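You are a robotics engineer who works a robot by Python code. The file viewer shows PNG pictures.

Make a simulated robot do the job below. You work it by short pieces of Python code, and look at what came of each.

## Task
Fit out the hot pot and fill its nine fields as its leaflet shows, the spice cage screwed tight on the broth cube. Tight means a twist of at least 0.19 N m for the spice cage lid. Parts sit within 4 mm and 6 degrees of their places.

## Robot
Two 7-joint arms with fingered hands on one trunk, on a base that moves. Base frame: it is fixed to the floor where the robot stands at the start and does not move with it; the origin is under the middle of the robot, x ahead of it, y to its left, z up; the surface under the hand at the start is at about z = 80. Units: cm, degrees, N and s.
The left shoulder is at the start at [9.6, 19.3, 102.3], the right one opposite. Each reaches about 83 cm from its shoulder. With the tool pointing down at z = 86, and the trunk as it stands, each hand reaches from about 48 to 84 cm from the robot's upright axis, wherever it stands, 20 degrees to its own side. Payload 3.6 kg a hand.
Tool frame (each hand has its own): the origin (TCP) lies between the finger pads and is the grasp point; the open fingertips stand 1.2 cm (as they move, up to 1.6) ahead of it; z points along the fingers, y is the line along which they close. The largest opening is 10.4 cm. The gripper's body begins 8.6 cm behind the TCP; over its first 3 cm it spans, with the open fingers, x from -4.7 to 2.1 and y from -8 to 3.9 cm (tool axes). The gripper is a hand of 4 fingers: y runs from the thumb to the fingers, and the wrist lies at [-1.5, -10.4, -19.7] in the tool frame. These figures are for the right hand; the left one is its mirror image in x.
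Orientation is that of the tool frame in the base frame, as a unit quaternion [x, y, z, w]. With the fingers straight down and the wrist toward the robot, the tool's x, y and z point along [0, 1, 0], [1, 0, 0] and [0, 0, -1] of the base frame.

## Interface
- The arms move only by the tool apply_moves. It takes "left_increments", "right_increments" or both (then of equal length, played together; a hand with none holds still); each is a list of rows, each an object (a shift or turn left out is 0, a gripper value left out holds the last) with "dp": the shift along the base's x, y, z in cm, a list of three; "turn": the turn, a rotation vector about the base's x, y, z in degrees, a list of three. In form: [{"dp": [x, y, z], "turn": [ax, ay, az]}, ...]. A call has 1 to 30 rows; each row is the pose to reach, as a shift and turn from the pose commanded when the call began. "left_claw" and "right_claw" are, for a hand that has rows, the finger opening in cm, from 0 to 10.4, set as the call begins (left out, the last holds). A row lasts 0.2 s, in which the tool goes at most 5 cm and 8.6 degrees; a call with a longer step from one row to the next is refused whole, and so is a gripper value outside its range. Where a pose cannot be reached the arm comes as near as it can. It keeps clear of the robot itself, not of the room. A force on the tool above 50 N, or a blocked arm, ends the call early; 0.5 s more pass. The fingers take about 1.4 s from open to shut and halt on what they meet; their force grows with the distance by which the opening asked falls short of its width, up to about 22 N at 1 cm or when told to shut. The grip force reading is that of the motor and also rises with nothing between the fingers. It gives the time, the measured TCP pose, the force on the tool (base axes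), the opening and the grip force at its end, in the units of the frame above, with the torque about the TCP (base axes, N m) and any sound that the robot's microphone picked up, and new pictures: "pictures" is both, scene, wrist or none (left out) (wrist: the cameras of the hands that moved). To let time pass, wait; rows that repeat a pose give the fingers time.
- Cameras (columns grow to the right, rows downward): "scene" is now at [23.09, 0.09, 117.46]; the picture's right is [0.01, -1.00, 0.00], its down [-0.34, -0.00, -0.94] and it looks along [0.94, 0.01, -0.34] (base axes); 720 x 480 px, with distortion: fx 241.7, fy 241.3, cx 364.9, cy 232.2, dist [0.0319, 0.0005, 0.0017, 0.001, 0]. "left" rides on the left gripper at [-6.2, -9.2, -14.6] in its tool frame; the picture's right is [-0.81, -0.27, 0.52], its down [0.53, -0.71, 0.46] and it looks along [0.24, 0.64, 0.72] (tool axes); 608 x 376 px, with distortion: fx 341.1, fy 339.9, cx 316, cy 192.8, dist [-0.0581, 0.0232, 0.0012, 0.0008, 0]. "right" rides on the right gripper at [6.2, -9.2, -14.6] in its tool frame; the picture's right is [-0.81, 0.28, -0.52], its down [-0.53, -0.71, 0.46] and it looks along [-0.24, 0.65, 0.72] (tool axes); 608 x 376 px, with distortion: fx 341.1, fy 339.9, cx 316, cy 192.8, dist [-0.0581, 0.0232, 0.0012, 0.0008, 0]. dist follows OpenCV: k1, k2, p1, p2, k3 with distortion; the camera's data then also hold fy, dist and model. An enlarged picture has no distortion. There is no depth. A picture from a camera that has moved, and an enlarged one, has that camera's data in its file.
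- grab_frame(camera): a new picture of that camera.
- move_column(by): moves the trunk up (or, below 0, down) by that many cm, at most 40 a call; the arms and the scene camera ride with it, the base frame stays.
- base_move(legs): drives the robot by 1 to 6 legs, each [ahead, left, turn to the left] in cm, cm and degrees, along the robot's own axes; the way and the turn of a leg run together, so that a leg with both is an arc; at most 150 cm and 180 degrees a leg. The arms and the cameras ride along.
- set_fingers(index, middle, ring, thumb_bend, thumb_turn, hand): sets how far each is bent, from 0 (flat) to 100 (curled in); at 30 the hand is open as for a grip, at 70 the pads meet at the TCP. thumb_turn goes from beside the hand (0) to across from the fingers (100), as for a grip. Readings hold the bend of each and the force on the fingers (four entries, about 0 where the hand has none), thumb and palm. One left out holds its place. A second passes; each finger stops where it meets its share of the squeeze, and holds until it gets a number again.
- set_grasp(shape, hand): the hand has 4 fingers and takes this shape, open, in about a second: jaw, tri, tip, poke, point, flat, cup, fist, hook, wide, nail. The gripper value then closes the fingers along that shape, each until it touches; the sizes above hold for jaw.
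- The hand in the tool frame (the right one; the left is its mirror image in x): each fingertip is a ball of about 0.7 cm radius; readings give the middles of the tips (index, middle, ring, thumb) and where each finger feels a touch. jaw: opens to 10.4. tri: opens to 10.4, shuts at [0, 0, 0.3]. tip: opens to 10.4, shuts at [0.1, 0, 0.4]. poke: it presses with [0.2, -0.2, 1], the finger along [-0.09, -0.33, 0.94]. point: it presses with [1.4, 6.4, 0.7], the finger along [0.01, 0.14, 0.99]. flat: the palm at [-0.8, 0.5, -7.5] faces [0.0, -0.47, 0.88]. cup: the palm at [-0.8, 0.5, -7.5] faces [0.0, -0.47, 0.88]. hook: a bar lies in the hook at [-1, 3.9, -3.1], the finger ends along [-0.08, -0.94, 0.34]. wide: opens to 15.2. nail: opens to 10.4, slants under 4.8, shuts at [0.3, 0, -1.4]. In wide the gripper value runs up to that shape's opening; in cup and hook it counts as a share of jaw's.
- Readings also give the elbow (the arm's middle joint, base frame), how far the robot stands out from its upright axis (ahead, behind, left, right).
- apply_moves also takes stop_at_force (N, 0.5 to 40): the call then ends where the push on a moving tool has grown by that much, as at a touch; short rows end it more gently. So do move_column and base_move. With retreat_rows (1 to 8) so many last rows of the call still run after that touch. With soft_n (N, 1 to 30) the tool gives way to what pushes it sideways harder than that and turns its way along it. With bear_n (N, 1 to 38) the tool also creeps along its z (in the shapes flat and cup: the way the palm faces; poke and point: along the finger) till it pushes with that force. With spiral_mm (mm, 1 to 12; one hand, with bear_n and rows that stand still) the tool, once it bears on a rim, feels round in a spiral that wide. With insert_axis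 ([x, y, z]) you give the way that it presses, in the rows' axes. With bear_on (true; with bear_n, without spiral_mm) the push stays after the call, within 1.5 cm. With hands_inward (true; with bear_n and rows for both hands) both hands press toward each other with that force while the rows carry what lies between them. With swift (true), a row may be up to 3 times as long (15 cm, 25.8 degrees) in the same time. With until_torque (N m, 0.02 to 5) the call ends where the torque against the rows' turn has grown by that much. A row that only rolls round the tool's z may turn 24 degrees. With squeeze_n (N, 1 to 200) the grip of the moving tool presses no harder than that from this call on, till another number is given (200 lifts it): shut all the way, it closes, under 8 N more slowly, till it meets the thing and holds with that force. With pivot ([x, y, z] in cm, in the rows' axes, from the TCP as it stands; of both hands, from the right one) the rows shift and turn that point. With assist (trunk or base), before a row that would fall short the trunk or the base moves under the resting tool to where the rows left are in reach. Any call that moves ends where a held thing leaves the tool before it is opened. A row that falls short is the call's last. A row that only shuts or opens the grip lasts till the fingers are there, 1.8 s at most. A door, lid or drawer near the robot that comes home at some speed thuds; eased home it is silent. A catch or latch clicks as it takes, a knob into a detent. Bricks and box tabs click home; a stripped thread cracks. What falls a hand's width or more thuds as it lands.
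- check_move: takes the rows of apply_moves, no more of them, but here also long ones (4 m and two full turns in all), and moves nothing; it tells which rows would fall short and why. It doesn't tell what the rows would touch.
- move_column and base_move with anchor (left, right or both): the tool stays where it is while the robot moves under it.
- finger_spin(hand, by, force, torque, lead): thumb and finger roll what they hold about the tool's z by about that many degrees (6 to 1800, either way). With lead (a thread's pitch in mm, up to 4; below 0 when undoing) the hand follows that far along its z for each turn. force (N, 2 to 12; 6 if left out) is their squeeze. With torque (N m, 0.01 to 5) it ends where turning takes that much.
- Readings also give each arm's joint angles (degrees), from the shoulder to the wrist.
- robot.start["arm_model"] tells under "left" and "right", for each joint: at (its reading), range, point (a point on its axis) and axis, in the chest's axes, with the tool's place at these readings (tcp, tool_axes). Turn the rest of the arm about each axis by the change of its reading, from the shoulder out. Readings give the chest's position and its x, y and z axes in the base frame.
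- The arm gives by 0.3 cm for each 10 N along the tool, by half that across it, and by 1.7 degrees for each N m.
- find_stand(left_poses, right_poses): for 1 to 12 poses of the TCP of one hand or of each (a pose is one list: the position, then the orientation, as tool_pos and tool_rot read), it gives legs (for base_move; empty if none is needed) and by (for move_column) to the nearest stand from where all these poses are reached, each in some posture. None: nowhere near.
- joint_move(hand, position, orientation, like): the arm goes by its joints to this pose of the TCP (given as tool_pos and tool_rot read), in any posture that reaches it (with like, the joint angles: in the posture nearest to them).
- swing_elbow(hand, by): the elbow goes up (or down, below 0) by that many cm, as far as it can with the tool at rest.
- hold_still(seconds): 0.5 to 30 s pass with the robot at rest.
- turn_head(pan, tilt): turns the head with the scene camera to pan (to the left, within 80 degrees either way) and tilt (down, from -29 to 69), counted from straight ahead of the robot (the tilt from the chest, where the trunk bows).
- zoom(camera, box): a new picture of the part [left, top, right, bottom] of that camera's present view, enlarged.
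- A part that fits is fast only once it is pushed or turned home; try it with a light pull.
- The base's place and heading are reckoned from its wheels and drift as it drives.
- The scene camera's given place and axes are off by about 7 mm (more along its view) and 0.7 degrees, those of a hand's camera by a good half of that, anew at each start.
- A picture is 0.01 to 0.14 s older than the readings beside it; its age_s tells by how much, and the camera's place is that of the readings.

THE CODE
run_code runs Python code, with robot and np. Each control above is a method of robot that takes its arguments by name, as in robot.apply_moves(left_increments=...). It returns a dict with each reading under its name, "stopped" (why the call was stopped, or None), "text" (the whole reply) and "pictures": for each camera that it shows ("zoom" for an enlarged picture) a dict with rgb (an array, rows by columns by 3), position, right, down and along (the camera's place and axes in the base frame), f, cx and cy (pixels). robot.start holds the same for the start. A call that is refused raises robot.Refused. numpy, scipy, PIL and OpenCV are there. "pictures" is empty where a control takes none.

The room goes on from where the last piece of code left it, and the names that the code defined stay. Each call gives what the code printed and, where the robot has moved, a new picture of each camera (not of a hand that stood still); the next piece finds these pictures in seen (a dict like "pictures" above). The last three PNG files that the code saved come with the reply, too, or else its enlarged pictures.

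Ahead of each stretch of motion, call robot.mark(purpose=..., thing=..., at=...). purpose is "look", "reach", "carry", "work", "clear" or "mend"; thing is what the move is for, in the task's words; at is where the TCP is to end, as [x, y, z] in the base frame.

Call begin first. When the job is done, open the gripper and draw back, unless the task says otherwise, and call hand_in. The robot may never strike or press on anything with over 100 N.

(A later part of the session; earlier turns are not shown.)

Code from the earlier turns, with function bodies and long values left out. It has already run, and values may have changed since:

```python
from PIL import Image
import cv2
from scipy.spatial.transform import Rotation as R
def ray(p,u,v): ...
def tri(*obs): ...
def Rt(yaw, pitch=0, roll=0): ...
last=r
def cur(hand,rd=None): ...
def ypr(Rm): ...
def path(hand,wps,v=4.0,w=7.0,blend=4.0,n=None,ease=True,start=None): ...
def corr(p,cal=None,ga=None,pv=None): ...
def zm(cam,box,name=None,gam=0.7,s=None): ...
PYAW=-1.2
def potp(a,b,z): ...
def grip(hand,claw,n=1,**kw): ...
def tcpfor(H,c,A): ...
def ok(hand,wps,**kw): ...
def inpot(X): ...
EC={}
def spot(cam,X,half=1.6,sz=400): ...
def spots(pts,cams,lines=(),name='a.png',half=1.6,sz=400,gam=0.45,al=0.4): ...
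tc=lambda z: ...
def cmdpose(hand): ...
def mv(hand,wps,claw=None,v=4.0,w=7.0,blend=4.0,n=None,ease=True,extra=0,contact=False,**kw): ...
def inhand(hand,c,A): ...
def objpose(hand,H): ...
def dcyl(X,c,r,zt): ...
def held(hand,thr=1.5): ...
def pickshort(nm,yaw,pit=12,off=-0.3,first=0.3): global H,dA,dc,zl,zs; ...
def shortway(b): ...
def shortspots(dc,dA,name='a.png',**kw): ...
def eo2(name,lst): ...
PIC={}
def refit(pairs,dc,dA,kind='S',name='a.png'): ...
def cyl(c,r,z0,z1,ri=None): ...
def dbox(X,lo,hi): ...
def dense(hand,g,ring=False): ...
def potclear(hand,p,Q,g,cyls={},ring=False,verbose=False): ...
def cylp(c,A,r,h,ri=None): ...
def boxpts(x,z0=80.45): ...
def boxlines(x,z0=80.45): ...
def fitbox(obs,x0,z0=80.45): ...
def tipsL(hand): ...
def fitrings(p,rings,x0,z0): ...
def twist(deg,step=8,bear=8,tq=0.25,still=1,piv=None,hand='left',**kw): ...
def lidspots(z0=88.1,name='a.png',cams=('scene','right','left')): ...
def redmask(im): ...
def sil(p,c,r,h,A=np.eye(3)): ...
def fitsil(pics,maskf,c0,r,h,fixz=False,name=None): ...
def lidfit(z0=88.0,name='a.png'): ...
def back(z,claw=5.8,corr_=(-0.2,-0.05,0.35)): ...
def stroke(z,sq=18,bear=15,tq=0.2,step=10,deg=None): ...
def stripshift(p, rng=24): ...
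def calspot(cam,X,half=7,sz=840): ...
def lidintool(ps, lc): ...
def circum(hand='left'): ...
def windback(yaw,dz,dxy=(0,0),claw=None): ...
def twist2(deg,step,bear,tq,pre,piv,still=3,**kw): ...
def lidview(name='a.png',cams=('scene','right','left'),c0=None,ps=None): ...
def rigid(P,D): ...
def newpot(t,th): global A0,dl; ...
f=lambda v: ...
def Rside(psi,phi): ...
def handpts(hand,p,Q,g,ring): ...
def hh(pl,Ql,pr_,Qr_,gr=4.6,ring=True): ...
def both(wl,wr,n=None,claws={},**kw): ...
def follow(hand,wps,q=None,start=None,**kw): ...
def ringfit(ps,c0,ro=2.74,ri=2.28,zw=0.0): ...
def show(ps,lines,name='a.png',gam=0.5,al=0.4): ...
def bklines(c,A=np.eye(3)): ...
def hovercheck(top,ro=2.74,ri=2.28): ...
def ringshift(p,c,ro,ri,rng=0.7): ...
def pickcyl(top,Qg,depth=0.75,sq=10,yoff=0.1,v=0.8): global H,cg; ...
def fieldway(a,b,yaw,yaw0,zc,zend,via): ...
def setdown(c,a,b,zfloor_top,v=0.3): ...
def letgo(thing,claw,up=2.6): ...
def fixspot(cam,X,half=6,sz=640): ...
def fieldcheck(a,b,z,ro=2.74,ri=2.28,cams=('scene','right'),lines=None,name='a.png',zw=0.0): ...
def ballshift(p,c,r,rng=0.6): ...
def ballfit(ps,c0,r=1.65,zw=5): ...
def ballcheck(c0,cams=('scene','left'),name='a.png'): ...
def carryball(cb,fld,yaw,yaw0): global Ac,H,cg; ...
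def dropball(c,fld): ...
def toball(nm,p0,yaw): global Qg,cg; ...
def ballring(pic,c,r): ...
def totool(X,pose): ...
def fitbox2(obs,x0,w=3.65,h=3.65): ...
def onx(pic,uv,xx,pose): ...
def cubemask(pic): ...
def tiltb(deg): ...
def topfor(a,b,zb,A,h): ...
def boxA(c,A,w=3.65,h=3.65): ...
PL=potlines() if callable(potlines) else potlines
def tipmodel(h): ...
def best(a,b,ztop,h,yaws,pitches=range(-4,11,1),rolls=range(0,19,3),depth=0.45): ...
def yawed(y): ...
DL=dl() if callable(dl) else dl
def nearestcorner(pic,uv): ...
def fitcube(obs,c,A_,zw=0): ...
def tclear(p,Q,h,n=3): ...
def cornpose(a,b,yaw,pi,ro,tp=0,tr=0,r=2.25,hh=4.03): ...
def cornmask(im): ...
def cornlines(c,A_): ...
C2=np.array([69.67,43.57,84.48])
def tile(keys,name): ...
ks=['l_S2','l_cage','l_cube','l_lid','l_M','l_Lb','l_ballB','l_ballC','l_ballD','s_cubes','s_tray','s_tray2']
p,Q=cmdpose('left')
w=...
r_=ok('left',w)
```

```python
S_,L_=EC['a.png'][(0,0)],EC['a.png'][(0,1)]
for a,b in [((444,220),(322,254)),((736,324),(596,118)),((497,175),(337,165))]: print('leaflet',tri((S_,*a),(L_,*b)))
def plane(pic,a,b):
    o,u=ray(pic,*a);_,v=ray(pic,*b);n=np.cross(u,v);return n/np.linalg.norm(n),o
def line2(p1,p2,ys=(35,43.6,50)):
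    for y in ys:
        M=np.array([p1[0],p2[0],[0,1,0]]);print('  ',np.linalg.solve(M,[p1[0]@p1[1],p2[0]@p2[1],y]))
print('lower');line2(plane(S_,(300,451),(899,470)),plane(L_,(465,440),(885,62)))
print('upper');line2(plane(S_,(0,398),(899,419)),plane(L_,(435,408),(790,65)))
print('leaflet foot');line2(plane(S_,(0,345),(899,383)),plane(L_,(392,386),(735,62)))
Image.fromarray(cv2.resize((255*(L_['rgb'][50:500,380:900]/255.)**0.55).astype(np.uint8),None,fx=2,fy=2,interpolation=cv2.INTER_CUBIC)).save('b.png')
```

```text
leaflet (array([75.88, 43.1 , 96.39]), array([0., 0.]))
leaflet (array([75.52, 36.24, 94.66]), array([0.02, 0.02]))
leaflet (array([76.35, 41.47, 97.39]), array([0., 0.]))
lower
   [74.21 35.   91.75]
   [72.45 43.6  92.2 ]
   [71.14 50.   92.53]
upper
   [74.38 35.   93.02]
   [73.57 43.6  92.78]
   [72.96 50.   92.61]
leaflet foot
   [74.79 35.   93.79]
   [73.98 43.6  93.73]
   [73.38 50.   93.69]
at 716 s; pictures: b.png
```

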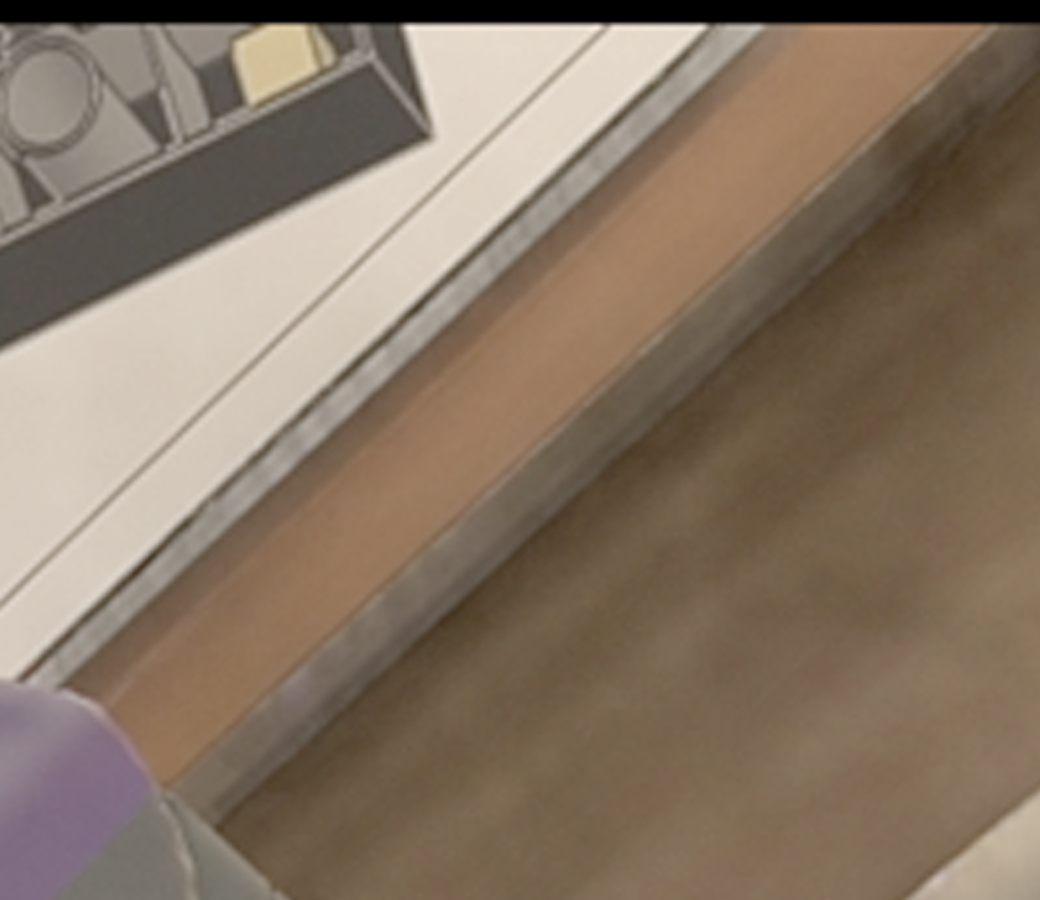

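```python
print('lower');line2(plane(S_,(300,451),(899,470)),plane(L_,(462.5,445),(872.5,62.5)))
print('upper');line2(plane(S_,(0,398),(899,419)),plane(L_,(432.5,402.5),(775,65)))
nS=np.array([0.994,0.11,0]);x0=np.array([73.3,43.6,0])
def shelfclear(p,Q,h):
    S=np.vstack([tipmodel(h),[[x,3.0,z,1.1] for x in(-.9,1.1,2.9) for z in(-7,-8)],[[x,2.2,-9.5,1.6] for x in(-.6,1.1,3)]]);X=p+S[:,:3]@Q.T
    dr=-(X-x0)@nS;dz=91.2-X[:,2];dr=dr+np.clip(X[:,2]-93.5,0,None)*0.45
    return float((np.where((dr>0)&(dz>0),np.hypot(dr,dz),np.maximum(dr,dz))-S[:,3]).min())
def gpose(top,yaw,pi,ro):
    Q=Rt(yaw,pi,ro);return top-[0,0,0.48+2.8*abs(np.sin(np.radians(pi)))]-Q@np.array([0,-.15,.40]),Q
for pi in (6,8,10,12):
  for ro in (0,3):
    o=max((tclear(*cornpose(-8.05,10.05,y,pi,ro,tp,tr),3.05)[0][0],y,tp,tr) for y in(-50,-53,-56,-59,-62) for tp in(0,-2,-4,-5) for tr in(0,))
    print(pi,ro,[(y,round(shelfclear(*gpose(C2,y,pi,ro),3.6),2)) for y in(-15,0,10,25)],'place',o)
```

```text
lower
   [73.59 35.   92.15]
   [72.8  43.6  91.97]
   [72.21 50.   91.83]
upper
   [73.34 35.   93.66]
   [72.89 43.6  93.2 ]
   [72.55 50.   92.86]
6 0 [(-15, -0.74), (0, -0.15), (10, 0.1), (25, -0.01)] place (0.12, -53, 0, 0)
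6 3 [(-15, -0.58), (0, -0.09), (10, 0.07), (25, -0.14)] place (0.21, -53, -2, 0)
8 0 [(-15, -0.49), (0, 0.12), (10, 0.36), (25, 0.24)] place (0.1, -53, -2, 0)
8 3 [(-15, -0.33), (0, 0.18), (10, 0.34), (25, 0.11)] place (0.21, -59, -2, 0)
10 0 [(-15, -0.24), (0, 0.39), (10, 0.6), (25, 0.5)] place (0.07, -50, -4, 0)
10 3 [(-15, -0.07), (0, 0.45), (10, 0.59), (25, 0.37)] place (0.18, -56, -4, 0)
12 0 [(-15, 0.02), (0, 0.66), (10, 0.79), (25, 0.76)] place (0.05, -53, -5, 0)
12 3 [(-15, 0.19), (0, 0.73), (10, 0.79), (25, 0.63)] place (0.16, -59, -5, 0)
at 716 s; pictures: none, as the robot has not moved
```

```python
x0=np.array([72.85,43.6,0])
res=[]
for pi in (4,8,12,14,16):
  for ro in (-6,-3,0,3):
    o=max((round(tclear(*cornpose(-8.05,10.05,y,pi,ro,tp,tr),3.05)[0][0]-0.01*np.hypot(tp,tr),2),y,tp,tr) for y in(-52,-56,-60,-64) for tp in(0,-2,-4,-6,-8) for tr in(0,3))
    print(pi,ro,[(y,round(shelfclear(*gpose(C2,y,pi,ro),3.5),2)) for y in(5,15,30,45,60,70,80)],'place',o)
```

```text
4 -6 [(5, -0.65), (15, -0.55), (30, -0.39), (45, -0.06), (60, 0.41), (70, 0.79), (80, 1.13)] place (np.float64(0.02), -52, 0, 3)
4 -3 [(5, -0.65), (15, -0.61), (30, -0.54), (45, -0.3), (60, 0.1), (70, 0.44), (80, 0.23)] place (np.float64(0.22), -56, 0, 3)
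4 0 [(5, -0.63), (15, -0.67), (30, -0.7), (45, -0.55), (60, -0.22), (70, 0.09), (80, -0.67)] place (np.float64(0.22), -56, 0, 3)
4 3 [(5, -0.61), (15, -0.73), (30, -0.86), (45, -0.79), (60, -0.53), (70, -0.27), (80, -1.58)] place (np.float64(0.25), -56, 0, 0)
8 -6 [(5, -0.14), (15, -0.01), (30, 0.11), (45, 0.36), (60, 0.73), (70, 1.03), (80, 1.0)] place (np.float64(-0.04), -52, 0, 3)
8 -3 [(5, -0.12), (15, -0.07), (30, -0.05), (45, 0.12), (60, 0.42), (70, 0.68), (80, 0.09)] place (np.float64(0.11), -56, -2, 3)
8 0 [(5, -0.09), (15, -0.14), (30, -0.21), (45, -0.13), (60, 0.1), (70, 0.33), (80, -0.82)] place (np.float64(0.16), -60, -2, 3)
8 3 [(5, -0.06), (15, -0.2), (30, -0.37), (45, -0.38), (60, -0.21), (70, -0.02), (80, -1.73)] place (np.float64(0.16), -52, -4, 0)
12 -6 [(5, 0.38), (15, 0.52), (30, 0.61), (45, 0.79), (60, 1.06), (70, 1.28), (80, 0.81)] place (np.float64(-0.16), -52, -4, 3)
12 -3 [(5, 0.41), (15, 0.47), (30, 0.45), (45, 0.55), (60, 0.74), (70, 0.93), (80, -0.09)] place (np.float64(0.03), -56, -4, 3)
12 0 [(5, 0.46), (15, 0.4), (30, 0.29), (45, 0.3), (60, 0.43), (70, 0.57), (80, -1.0)] place (np.float64(0.04), -60, -4, 3)
12 3 [(5, 0.49), (15, 0.33), (30, 0.12), (45, 0.05), (60, 0.11), (70, 0.22), (80, -1.92)] place (np.float64(0.06), -56, -6, 0)
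14 -6 [(5, 0.65), (15, 0.73), (30, 0.87), (45, 1.01), (60, 1.22), (70, 1.4), (80, 0.71)] place (np.float64(-0.18), -52, -4, 3)
14 -3 [(5, 0.69), (15, 0.69), (30, 0.71), (45, 0.76), (60, 0.91), (70, 1.05), (80, -0.2)] place (np.float64(-0.02), -56, -6, 3)
14 0 [(5, 0.7), (15, 0.66), (30, 0.54), (45, 0.51), (60, 0.59), (70, 0.7), (80, -1.12)] place (np.float64(0.08), -60, -6, 3)
14 3 [(5, 0.72), (15, 0.6), (30, 0.38), (45, 0.26), (60, 0.27), (70, 0.34), (80, -2.04)] place (np.float64(0.02), -60, -6, 0)
16 -6 [(5, 0.86), (15, 0.9), (30, 1.05), (45, 1.23), (60, 1.39), (70, 1.52), (80, 0.59)] place (np.float64(-0.24), -52, -6, 3)
16 -3 [(5, 0.86), (15, 0.87), (30, 0.95), (45, 0.98), (60, 1.07), (70, 1.17), (80, -0.32)] place (np.float64(-0.08), -56, -8, 3)
16 0 [(5, 0.87), (15, 0.84), (30, 0.8), (45, 0.73), (60, 0.75), (70, 0.82), (80, -1.24)] place (np.float64(0.03), -60, -8, 3)
16 3 [(5, 0.89), (15, 0.82), (30, 0.63), (45, 0.48), (60, 0.43), (70, 0.35), (80, -2.16)] place (np.float64(0.04), -60, -8, 0)
at 716 s; pictures: none, as the robot has not moved
```

```python
Cs,Cl=spot('scene',C2-[0,0,2],4,700),spot('left',C2-[0,0,2],4,700)
b0=C2-[0,0,4.03]
cs=fitsil([Cs],cornmask,b0,2.23,4.03,fixz=True,name='b.png');cl_=fitsil([Cl],cornmask,b0,2.23,4.03,fixz=True,name='c.png');print(cs,cl_,cmdpose('left')[0]-cur('left')[0])
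top=(cs+cl_)/2+[0,0,4.03]
pg,Qg=gpose(top,3,13,2)
w=[(pg+[-3.0,-0.15,2.2],Qg),(pg+[-1.3,-0.07,1.45],None),(pg+[-0.3,0,0.6],None),(pg,None)]
p0,Q0=cmdpose('left');S=tipmodel(3.65)
for r in path('left',w,v=0.8,blend=0.5,start=(p0,Q0)):
    p=p0+r['dp'];Q=R.from_rotvec(r['turn'],degrees=True).as_matrix()@Q0;X=p+S[:,:3]@Q.T
    print(np.round(p-pg,1),round(shelfclear(p,Q,3.65),2),round(float((dcyl(X,top,2.3,84.48)-S[:,3]).min()),2))
print(ok('left',w))
mv('left',w[:1],v=1.8,stop_at_force=3)
spots([top+[0,0,-1.5]],['scene','left'],cyl(cs,2.23,80.45,84.48),name='a.png',half=4,sz=700,gam=0.7,al=0.6)
```

```text
[69.72 43.59 80.45] [69.71 43.54 80.45] [ 0.03 -0.1   0.14]
[-7.  -1.4  4.5] 4.84 3.15
[-6.4 -1.2  4.2] 4.3 2.71
[-5.8 -1.   3.8] 3.77 2.36
[-5.2 -0.9  3.5] 3.24 2.09
[-4.6 -0.7  3.1] 2.72 1.82
[-4.  -0.5  2.8] 2.23 1.55
[-3.4 -0.3  2.4] 1.79 1.29
[-2.8 -0.1  2.1] 1.38 1.01
[-2.1 -0.1  1.8] 1.07 0.72
[-1.5 -0.1  1.5] 0.75 0.42
[-0.9 -0.   1.1] 0.54 0.1
[-0.4 -0.   0.6] 0.44 0.2
[-0.1  0.   0.2] 0.5 0.42
[0. 0. 0.] 0.49 0.46
OK
t 722.1 stopped: None
left [66.85 43.45 85.8 ] ypr [  2.85 -12.98   2.21] F [-0.1, -1.1, -0.7] T [0.01, 0.0, 0.01] gap 5.82 grip 0.1 ff [0.0, 0.0, 0.0, 0.0, 0.1, 0.0] q [105.  92. -90. 105.  55. -30.  38.] elb [24.67, 47.53, 111.14]
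  > left joints allow a turn about the tool's z of: [0.0, -160.0]
  err [ 0.08  0.05 -0.19] [ 0.2   0.03 -0.1 ]
at 723 s; pictures: scene, left, b.png, c.png, a.png
```

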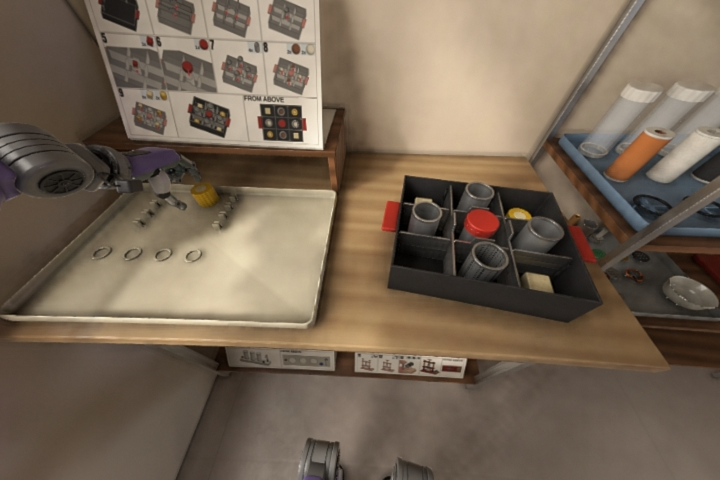

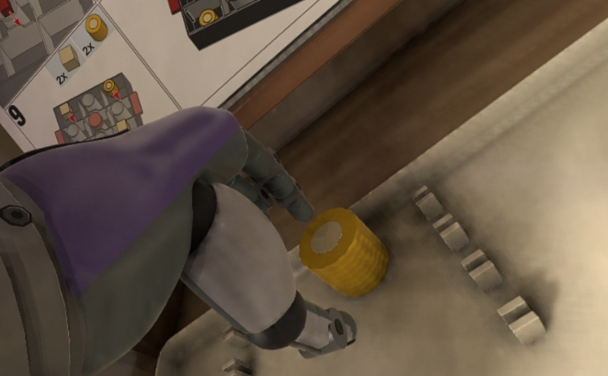

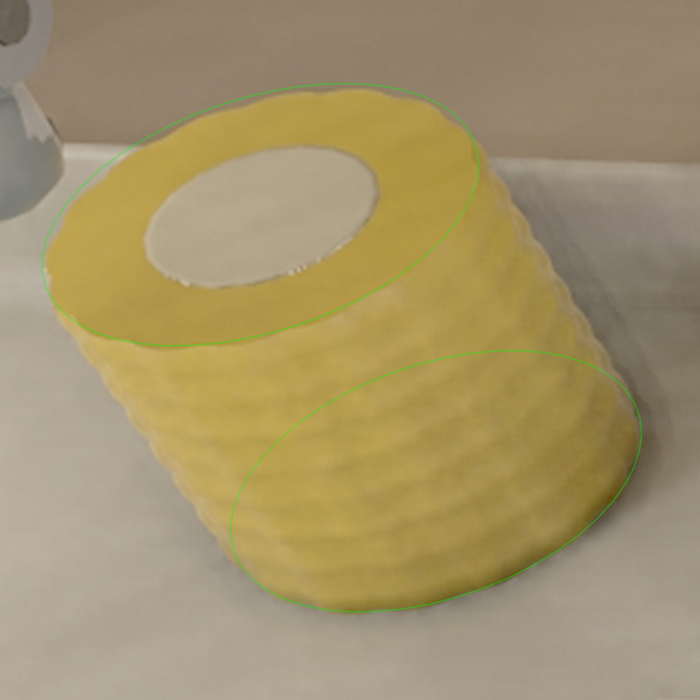

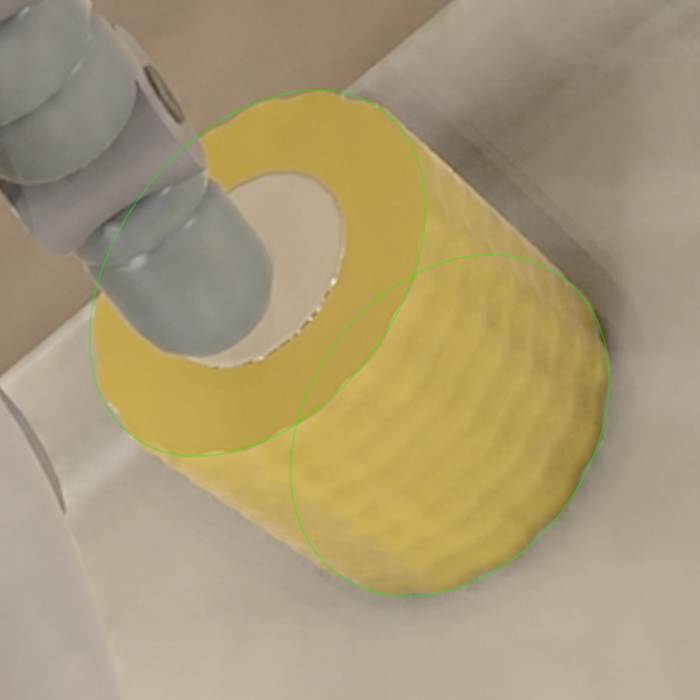

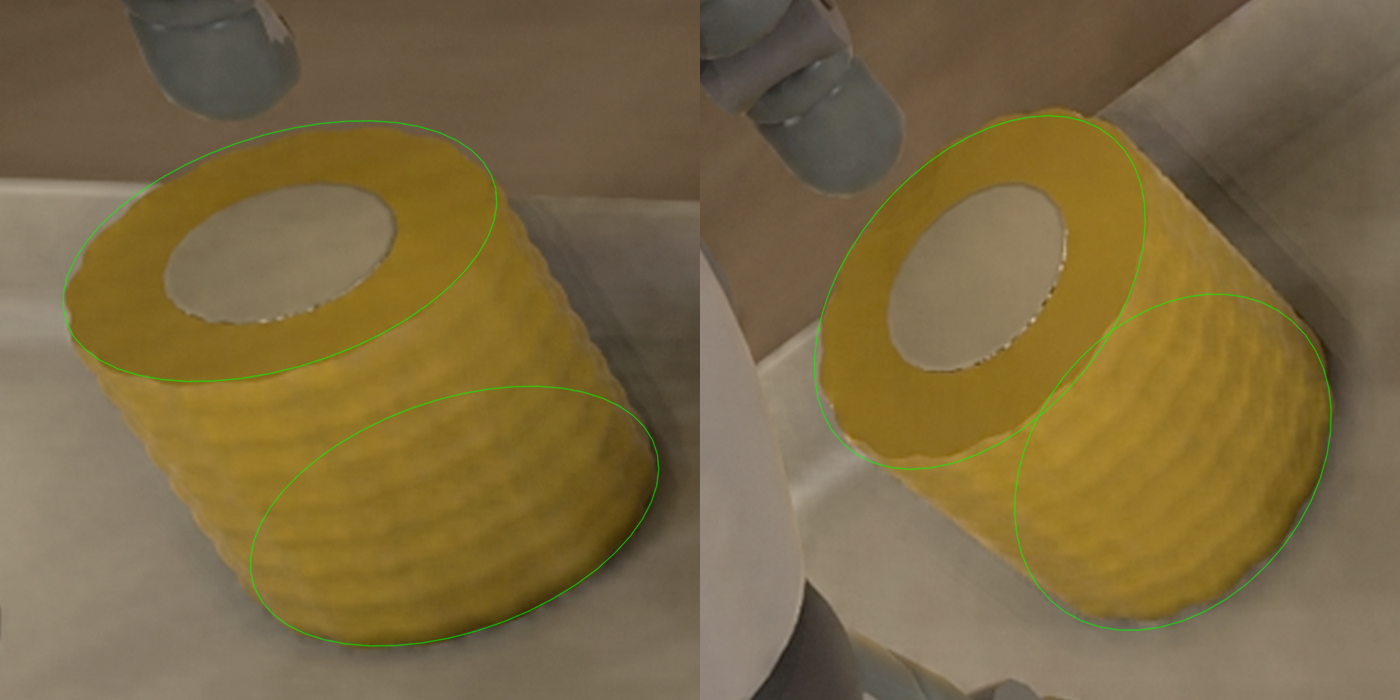

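```python
top=np.array([69.70,43.52,84.48]);pg,Qg=gpose(top,3,13,2)
w=[(pg+[-1.3,-0.07,1.65],Qg),(pg+[-0.3,0,0.85],None),(pg+[-0.08,0,0],None)]
mv('left',w,claw=6.2,v=0.6,blend=0.5,stop_at_force=2.5)
if not last['stopped']:
    grip('left',0,2,squeeze_n=5)
    if not held('left',3): grip('left',0,1)
    print(last['left_fingertips'])
    H=inhand('left',top-[0.08,0,0],np.eye(3));print(H[0])
spots([top+[0,0,-1.0]],['scene','left'],cyl(cs,2.23,80.45,84.48),name='a.png',half=4.5,sz=700,gam=0.7,al=0.6)
```

```text
t 726.7 stopped: None
left [69.76 43.47 83.86] ypr [  2.85 -12.98   2.21] F [0.2, -0.8, 0.1] T [0.02, -0.01, -0.01] gap 6.17 grip 0.0 ff [0.0, 0.0, 0.0, 0.0, 0.0, 0.0] q [103.  86. -90.  98.  54. -27.  38.] elb [27.91, 46.89, 109.75]
  > left joints allow a turn about the tool's z of: [0.0, -170.0]
  err [ 0.08 -0.04  0.07] [ 0.2   0.03 -0.1 ]
t 728.7 stopped: None
left [69.74 43.47 83.86] ypr [  2.85 -12.98   2.21] F [-0.3, -0.2, -0.3] T [0.0, 0.06, 0.01] gap 4.13 grip 4.7 ff [4.2, 0.0, 0.0, 0.1, 4.3, 0.1] q [103.  86. -90.  98.  54. -27.  38.] elb [27.91, 46.89, 109.75]
  > left_mean force: [-0.17, 0.14, 0.08]
  > left_touch: [[0.06, 2.06, 0.29], -, -, [0.03, -2.48, 0.38]]
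  > right_mean force: [0.06, 0.01, -0.06]
  > left joints allow a turn about the tool's z of: [0.0, -170.0]
[[0.07, 2.53, 0.38], [0.93, -0.41, -5.37], [2.41, -0.67, -6.16], [0.0, -3.06, 0.26]]
[ 0.05  0.08 -0.67]
at 729 s; pictures: scene, left, a.png
```

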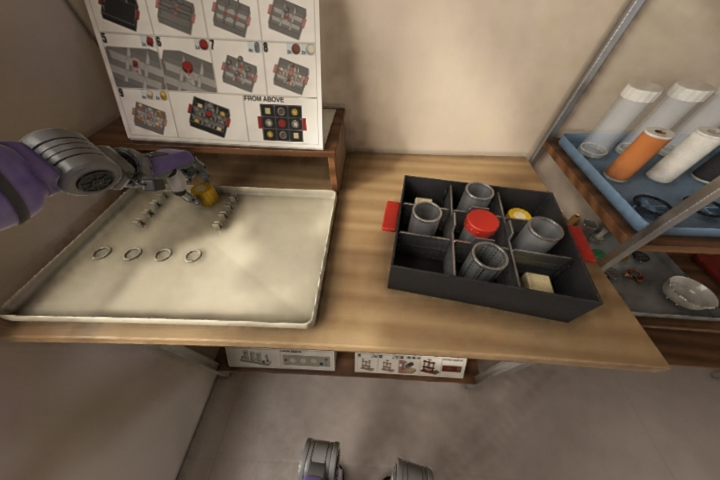

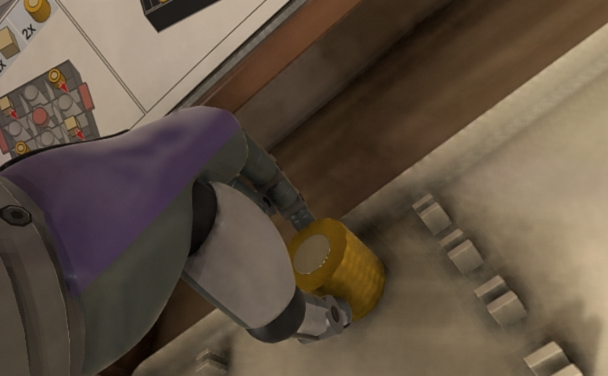

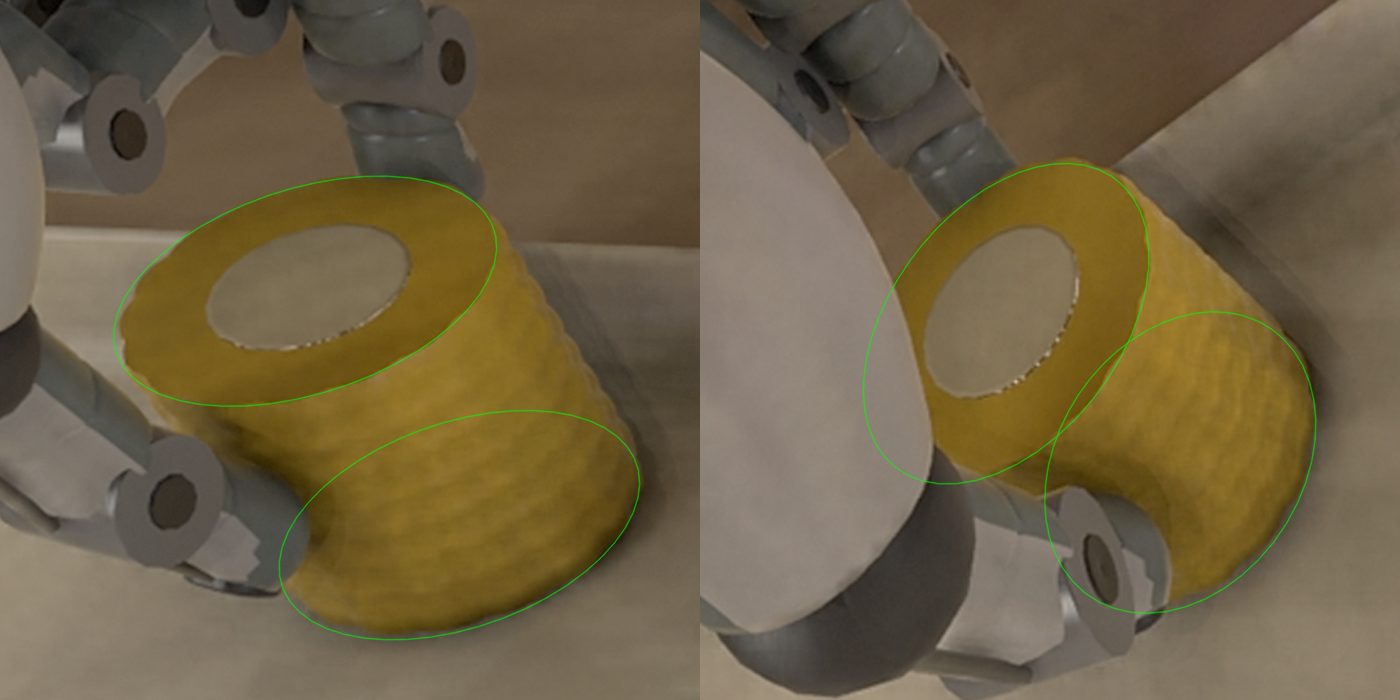

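```python
p,Q=cmdpose('left')
o=[]
for y in(-52,-55,-58,-61):
  for pi in(6,7,8,9):
    for ro in(1,2,3,4):
        A=Rt(y+PYAW,pi,ro)@Q.T;lift=2.25*np.hypot(A[0,2],A[1,2]);cl=tclear(*tcpfor(H,topfor(-8.05,10.05,80.62+lift,A,4.03),A),3.12);o.append((round(cl[0][0]+0.02*pi,2),y,pi,ro,cl))
o=sorted(o)[::-1];[print(x) for x in o[:4]]
_,y,pi,ro,_=o[0];A=Rt(y+PYAW,pi,ro)@Q.T;LIFT=2.25*np.hypot(A[0,2],A[1,2])
h1=tcpfor(H,topfor(-8.05,10.05,89.0,A,4.03),A);print(ypr(h1[1]),LIFT)
wps=[(p+[-0.9,0,0.55],None),(p+[-6,-0.8,3.2],Rt(0,11,2)),(np.array([58.5,20,92.]),Rt(-32,9,2)),(h1[0]+[0,5,1.0],h1[1]),h1]
r_=ok('left',wps+[tcpfor(H,topfor(-8.05,10.05,80.5,A,4.03),A)]);print(r_)
print([round(shelfclear(p+r['dp'],R.from_rotvec(r['turn'],degrees=True).as_matrix()@Q,2.8),2) for r in path('left',wps,v=2.6,blend=2,start=(p,Q))[:6]])
if r_=='OK':
    robot.mark(purpose='carry',thing='corn',at=list(tcpfor(H,topfor(-8.05,10.05,80.62+LIFT,A,4.03),A)[0]))
    mv('left',wps,v=2.6,blend=2)
    c,A_=objpose('left',H);print(inpot(c))
    spots([c+[0,0,-2]],['scene','left'],cornlines(c,A_)+list(PL)+list(DL),name='a.png',half=6,sz=900,gam=0.7,al=0.6)
```

```text
(0.26, -58, 7, 2, [(0.12, 'L', 216), (0.12, 'S', 68), (0.2, 'wb', 306)])
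(0.25, -55, 7, 2, [(0.11, 'wa', 306), (0.12, 'L', 216), (0.18, 'S', 68)])
(0.23, -55, 8, 1, [(0.07, 'L', 216), (0.11, 'wb', 306), (0.12, 'wa', 306)])
(0.23, -58, 8, 3, [(0.07, 'wa', 306), (0.13, 'wb', 306), (0.17, 'S', 68)])
[-59.44  -7.     2.  ] 0.23500597478151158
OK
[1.35, 2.6, 4.26, 5.5, 6.32, 7.14]
t 736.6 stopped: None
left [58.12 -8.08 92.2 ] ypr [-58.95  -7.17   1.82] F [0.0, -0.5, -0.5] T [-0.04, -0.01, 0.01] gap 4.11 grip 4.5 ff [4.2, 0.0, 0.0, 0.1, 4.0, 0.0] q [114.  36. -83. 127.  60. -60.  37.] elb [49.26, 31.79, 107.76]
  > left_touch: [[-0.05, 2.12, 0.35], -, -, [-0.01, -2.47, 0.4]]
  > left joints allow a turn about the tool's z of: [200.0, -130.0]
  err [-0.04 -0.02 -0.13] [-0.24  0.07  0.47]
[-7.83  9.69 92.98]
at 737 s; pictures: scene, left, a.png
```

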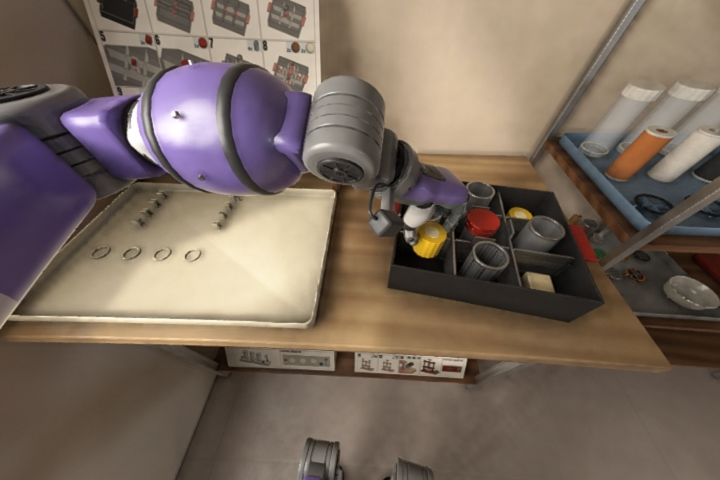

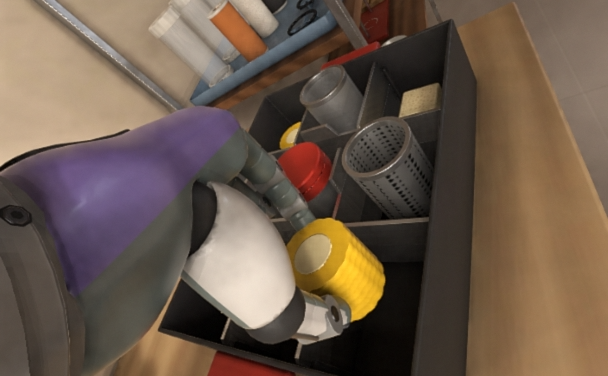

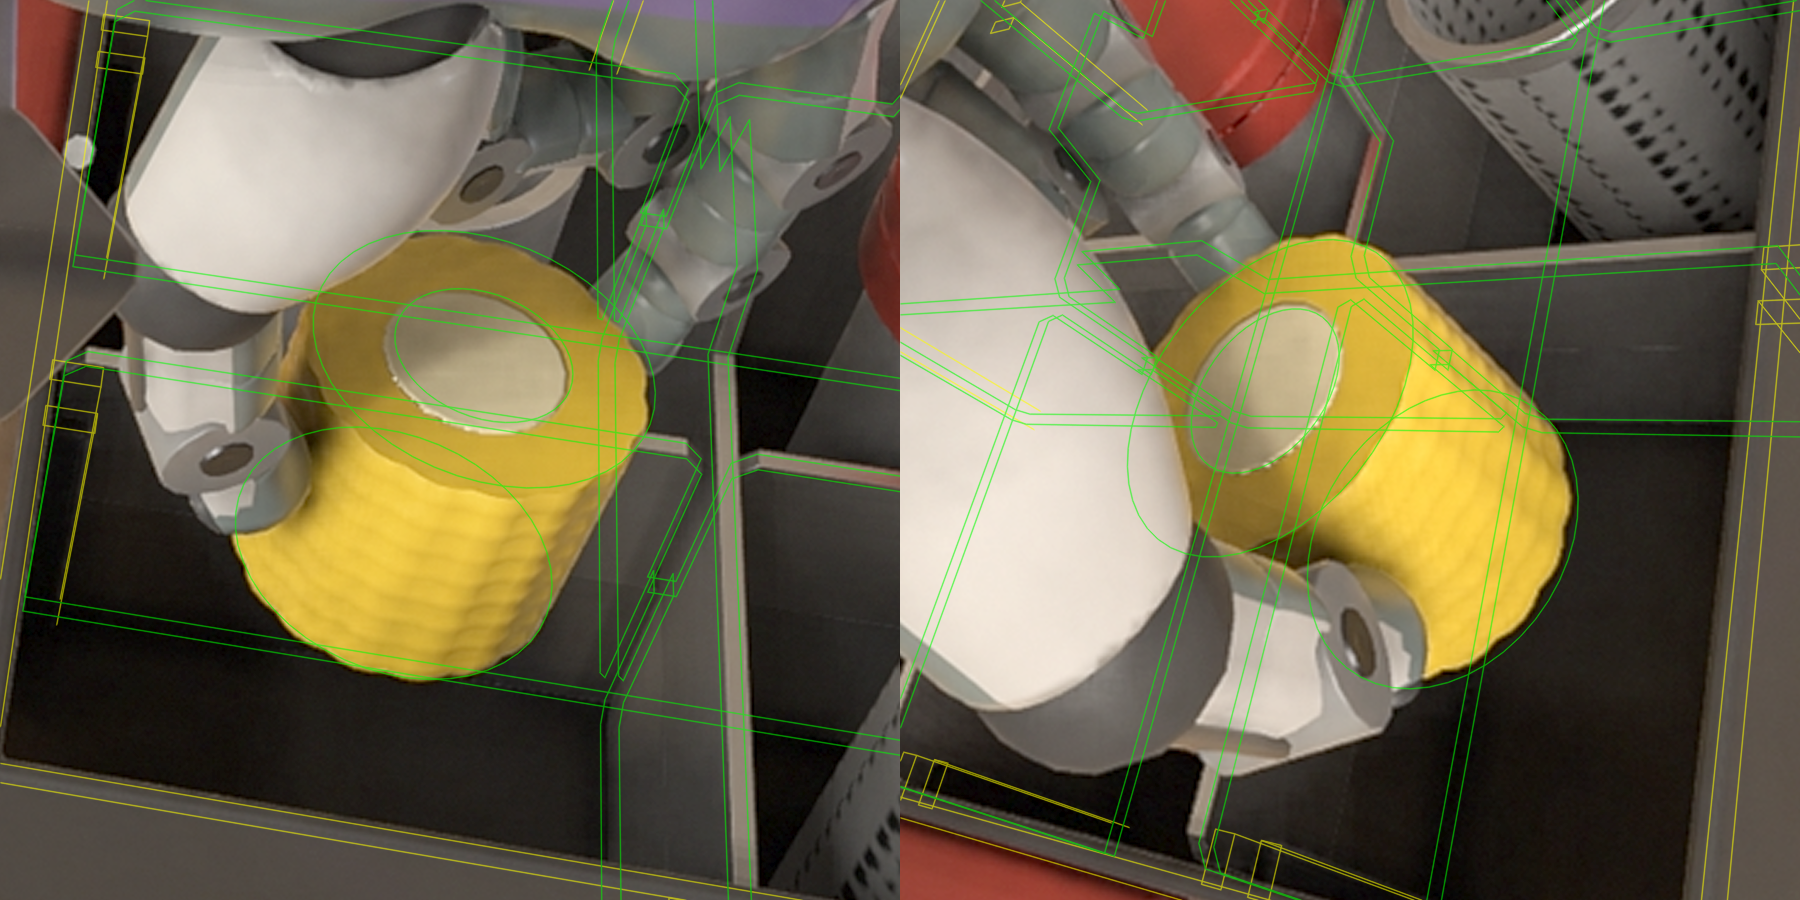

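```python
AB=(-8.09,10.08)
mv('left',[tcpfor(H,topfor(*AB,82.3,A,4.03),A)],v=1.5)
c,A_=objpose('left',H);print(inpot(c))
spots([c+[0,0,0.5]],['scene','left'],cornlines(c,A_)+list(DL)+list(PL),name='a.png',half=7,sz=900,gam=0.5,al=0.5)
```

```text
t 741.0 stopped: None
left [58.16 -8.08 85.58] ypr [-59.42  -6.94   1.91] F [-0.3, -0.3, -0.2] T [0.0, 0.0, 0.0] gap 4.11 grip 5.5 ff [4.4, 0.0, 0.1, 0.1, 4.2, 0.0] q [106.  36. -88. 125.  49. -55.  36.] elb [48.82, 32.22, 104.34]
  > left_touch: [[0.02, 2.06, 0.24], -, -, [0.0, -2.38, 0.35]]
  > left joints allow a turn about the tool's z of: [200.0, -130.0]
  err [ 0.04 -0.05 -0.05] [0.   0.11 0.01]
[-7.86  9.71 86.3 ]
at 742 s; pictures: scene, left, a.png
```

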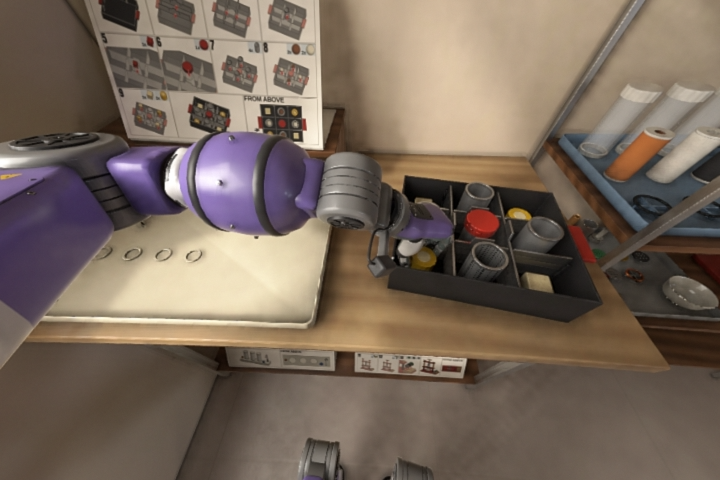

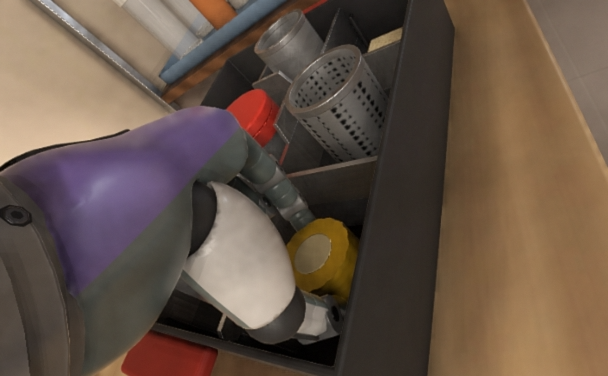

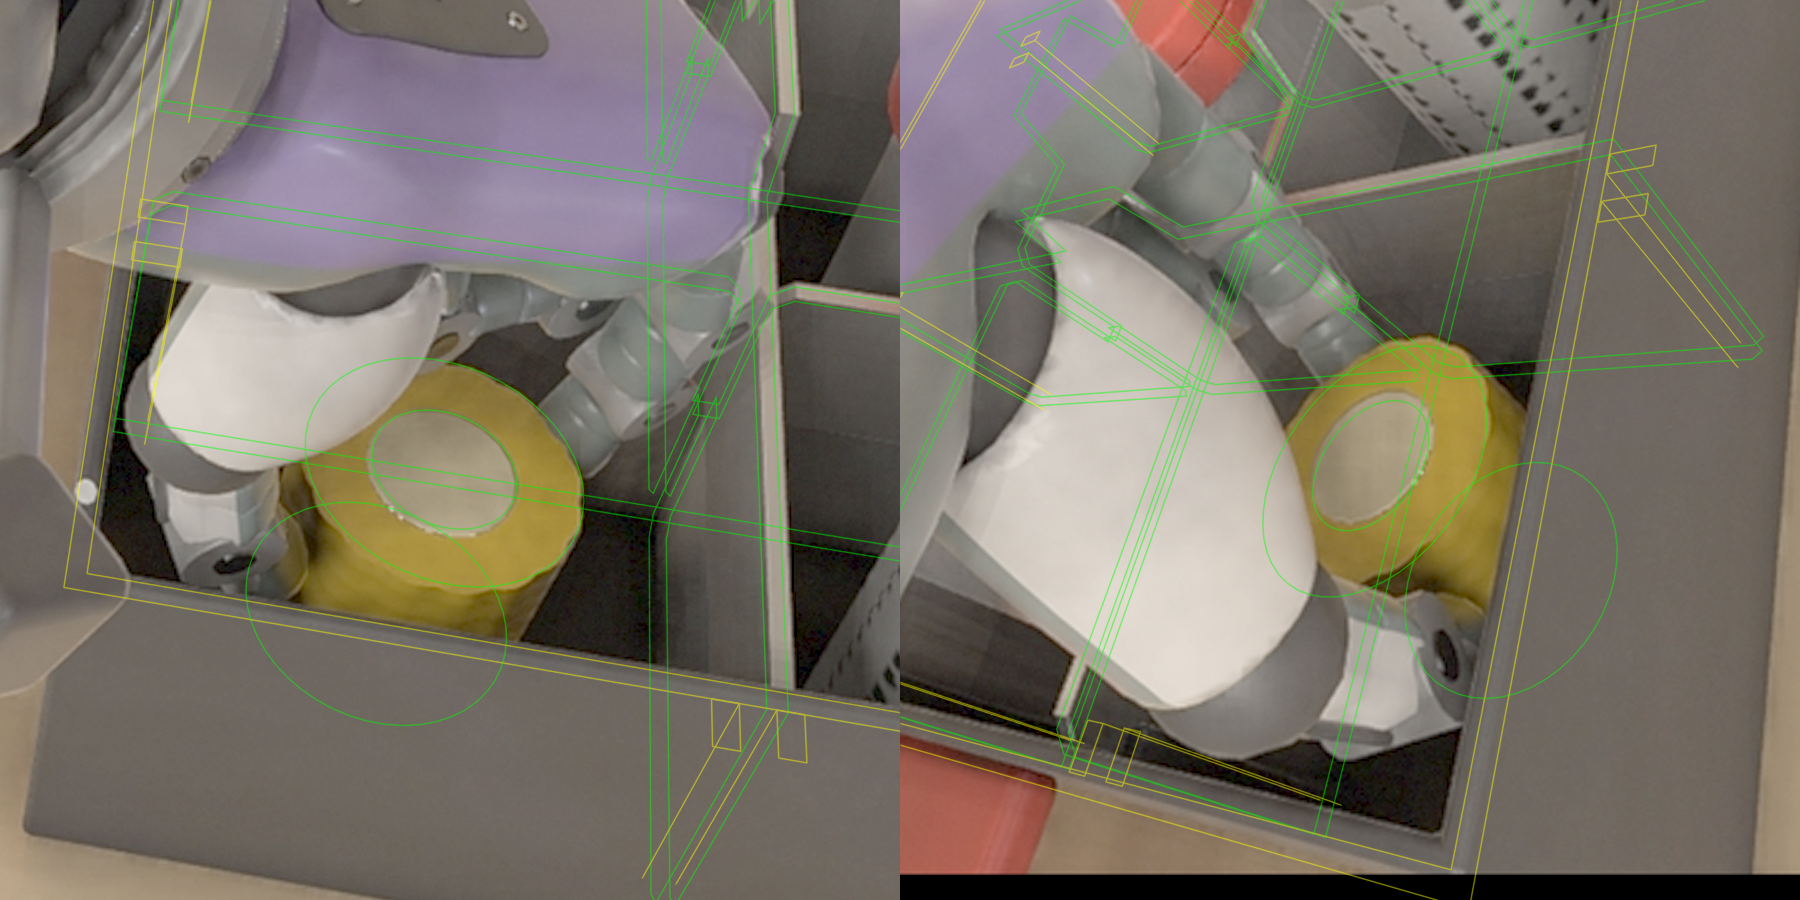

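```python
mv('left',[tcpfor(H,topfor(*AB,80.62+LIFT-0.1,A,4.03),A)],v=0.3,stop_at_force=2.0,contact=True)
cz=(cur('left')[0]+cur('left')[1]@H[0])[2];print('top z',cz,last['left_finger forces'])
if cz<85.15:
    p0,Q=cmdpose('left')
    robot.mark(purpose='clear',thing='corn',at=list(p0+[0,0,8.5]))
    grip('left',4.95,1);print(last['left_fingertips'])
    if max(last['left_finger forces'])<0.6:
        mv('left',[(p0+[0,0,8.5],None)],v=1.5)
c=potp(-8.05,10.05,84.65)
spots([c+[0,0,0.5]],['scene','left'],cornlines(c,np.eye(3))+list(DL)+list(PL),name='a.png',half=7,sz=900,gam=0.45,al=0.5)
```

```text
t 745.5 stopped: None
left [58.2  -8.06 84.2 ] ypr [-59.42  -6.94   1.91] F [0.8, -0.7, 0.2] T [-0.01, 0.02, -0.04] gap 4.15 grip 4.6 ff [4.3, 0.0, 0.0, 0.0, 4.3, 0.1] q [104.  36. -89. 124.  47. -54.  36.] elb [48.15, 31.97, 103.22]
  > left_touch: [[0.01, 2.13, 0.3], -, -, [-0.02, -2.4, 0.38]]
  > left joints allow a turn about the tool's z of: [200.0, -130.0]
  err [ 0.08 -0.03  0.11] [0.   0.11 0.01]
top z 84.8771190231727 [4.3, 0.0, 0.0, 0.0, 4.3, 0.1]
t 746.9 stopped: None
left [58.2  -8.07 84.23] ypr [-59.42  -6.94   1.91] F [-0.4, -1.4, -0.3] T [0.0, -0.01, -0.04] gap 4.93 grip 0.1 ff [0.0, 0.1, 0.0, 0.1, 0.0, 0.0] q [104.  36. -88. 124.  47. -54.  36.] elb [48.15, 31.97, 103.22]
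  > left_mean force: [-0.14, -0.1, -0.42]
  > right_mean force: [0.22, 0.07, -0.07]
  > left joints allow a turn about the tool's z of: [200.0, -130.0]
[[0.04, 3.22, 0.39], [0.94, -0.35, -4.92], [2.52, -0.68, -5.76], [-0.02, -3.34, 0.31]]
t 749.0 stopped: None
left [58.06 -8.17 92.54] ypr [-59.42  -6.94   1.91] F [0.0, 0.1, -0.5] T [0.02, -0.02, 0.01] gap 4.97 grip 0.0 ff [0.0, 0.1, 0.0, 0.0, 0.0, 0.0] q [114.  36. -83. 127.  61. -60.  36.] elb [49.63, 32.05, 108.12]
  > left joints allow a turn about the tool's z of: [200.0, -130.0]
  err [-0.06 -0.14 -0.05] [0.   0.11 0.01]
at 750 s; pictures: scene, left, a.png
```

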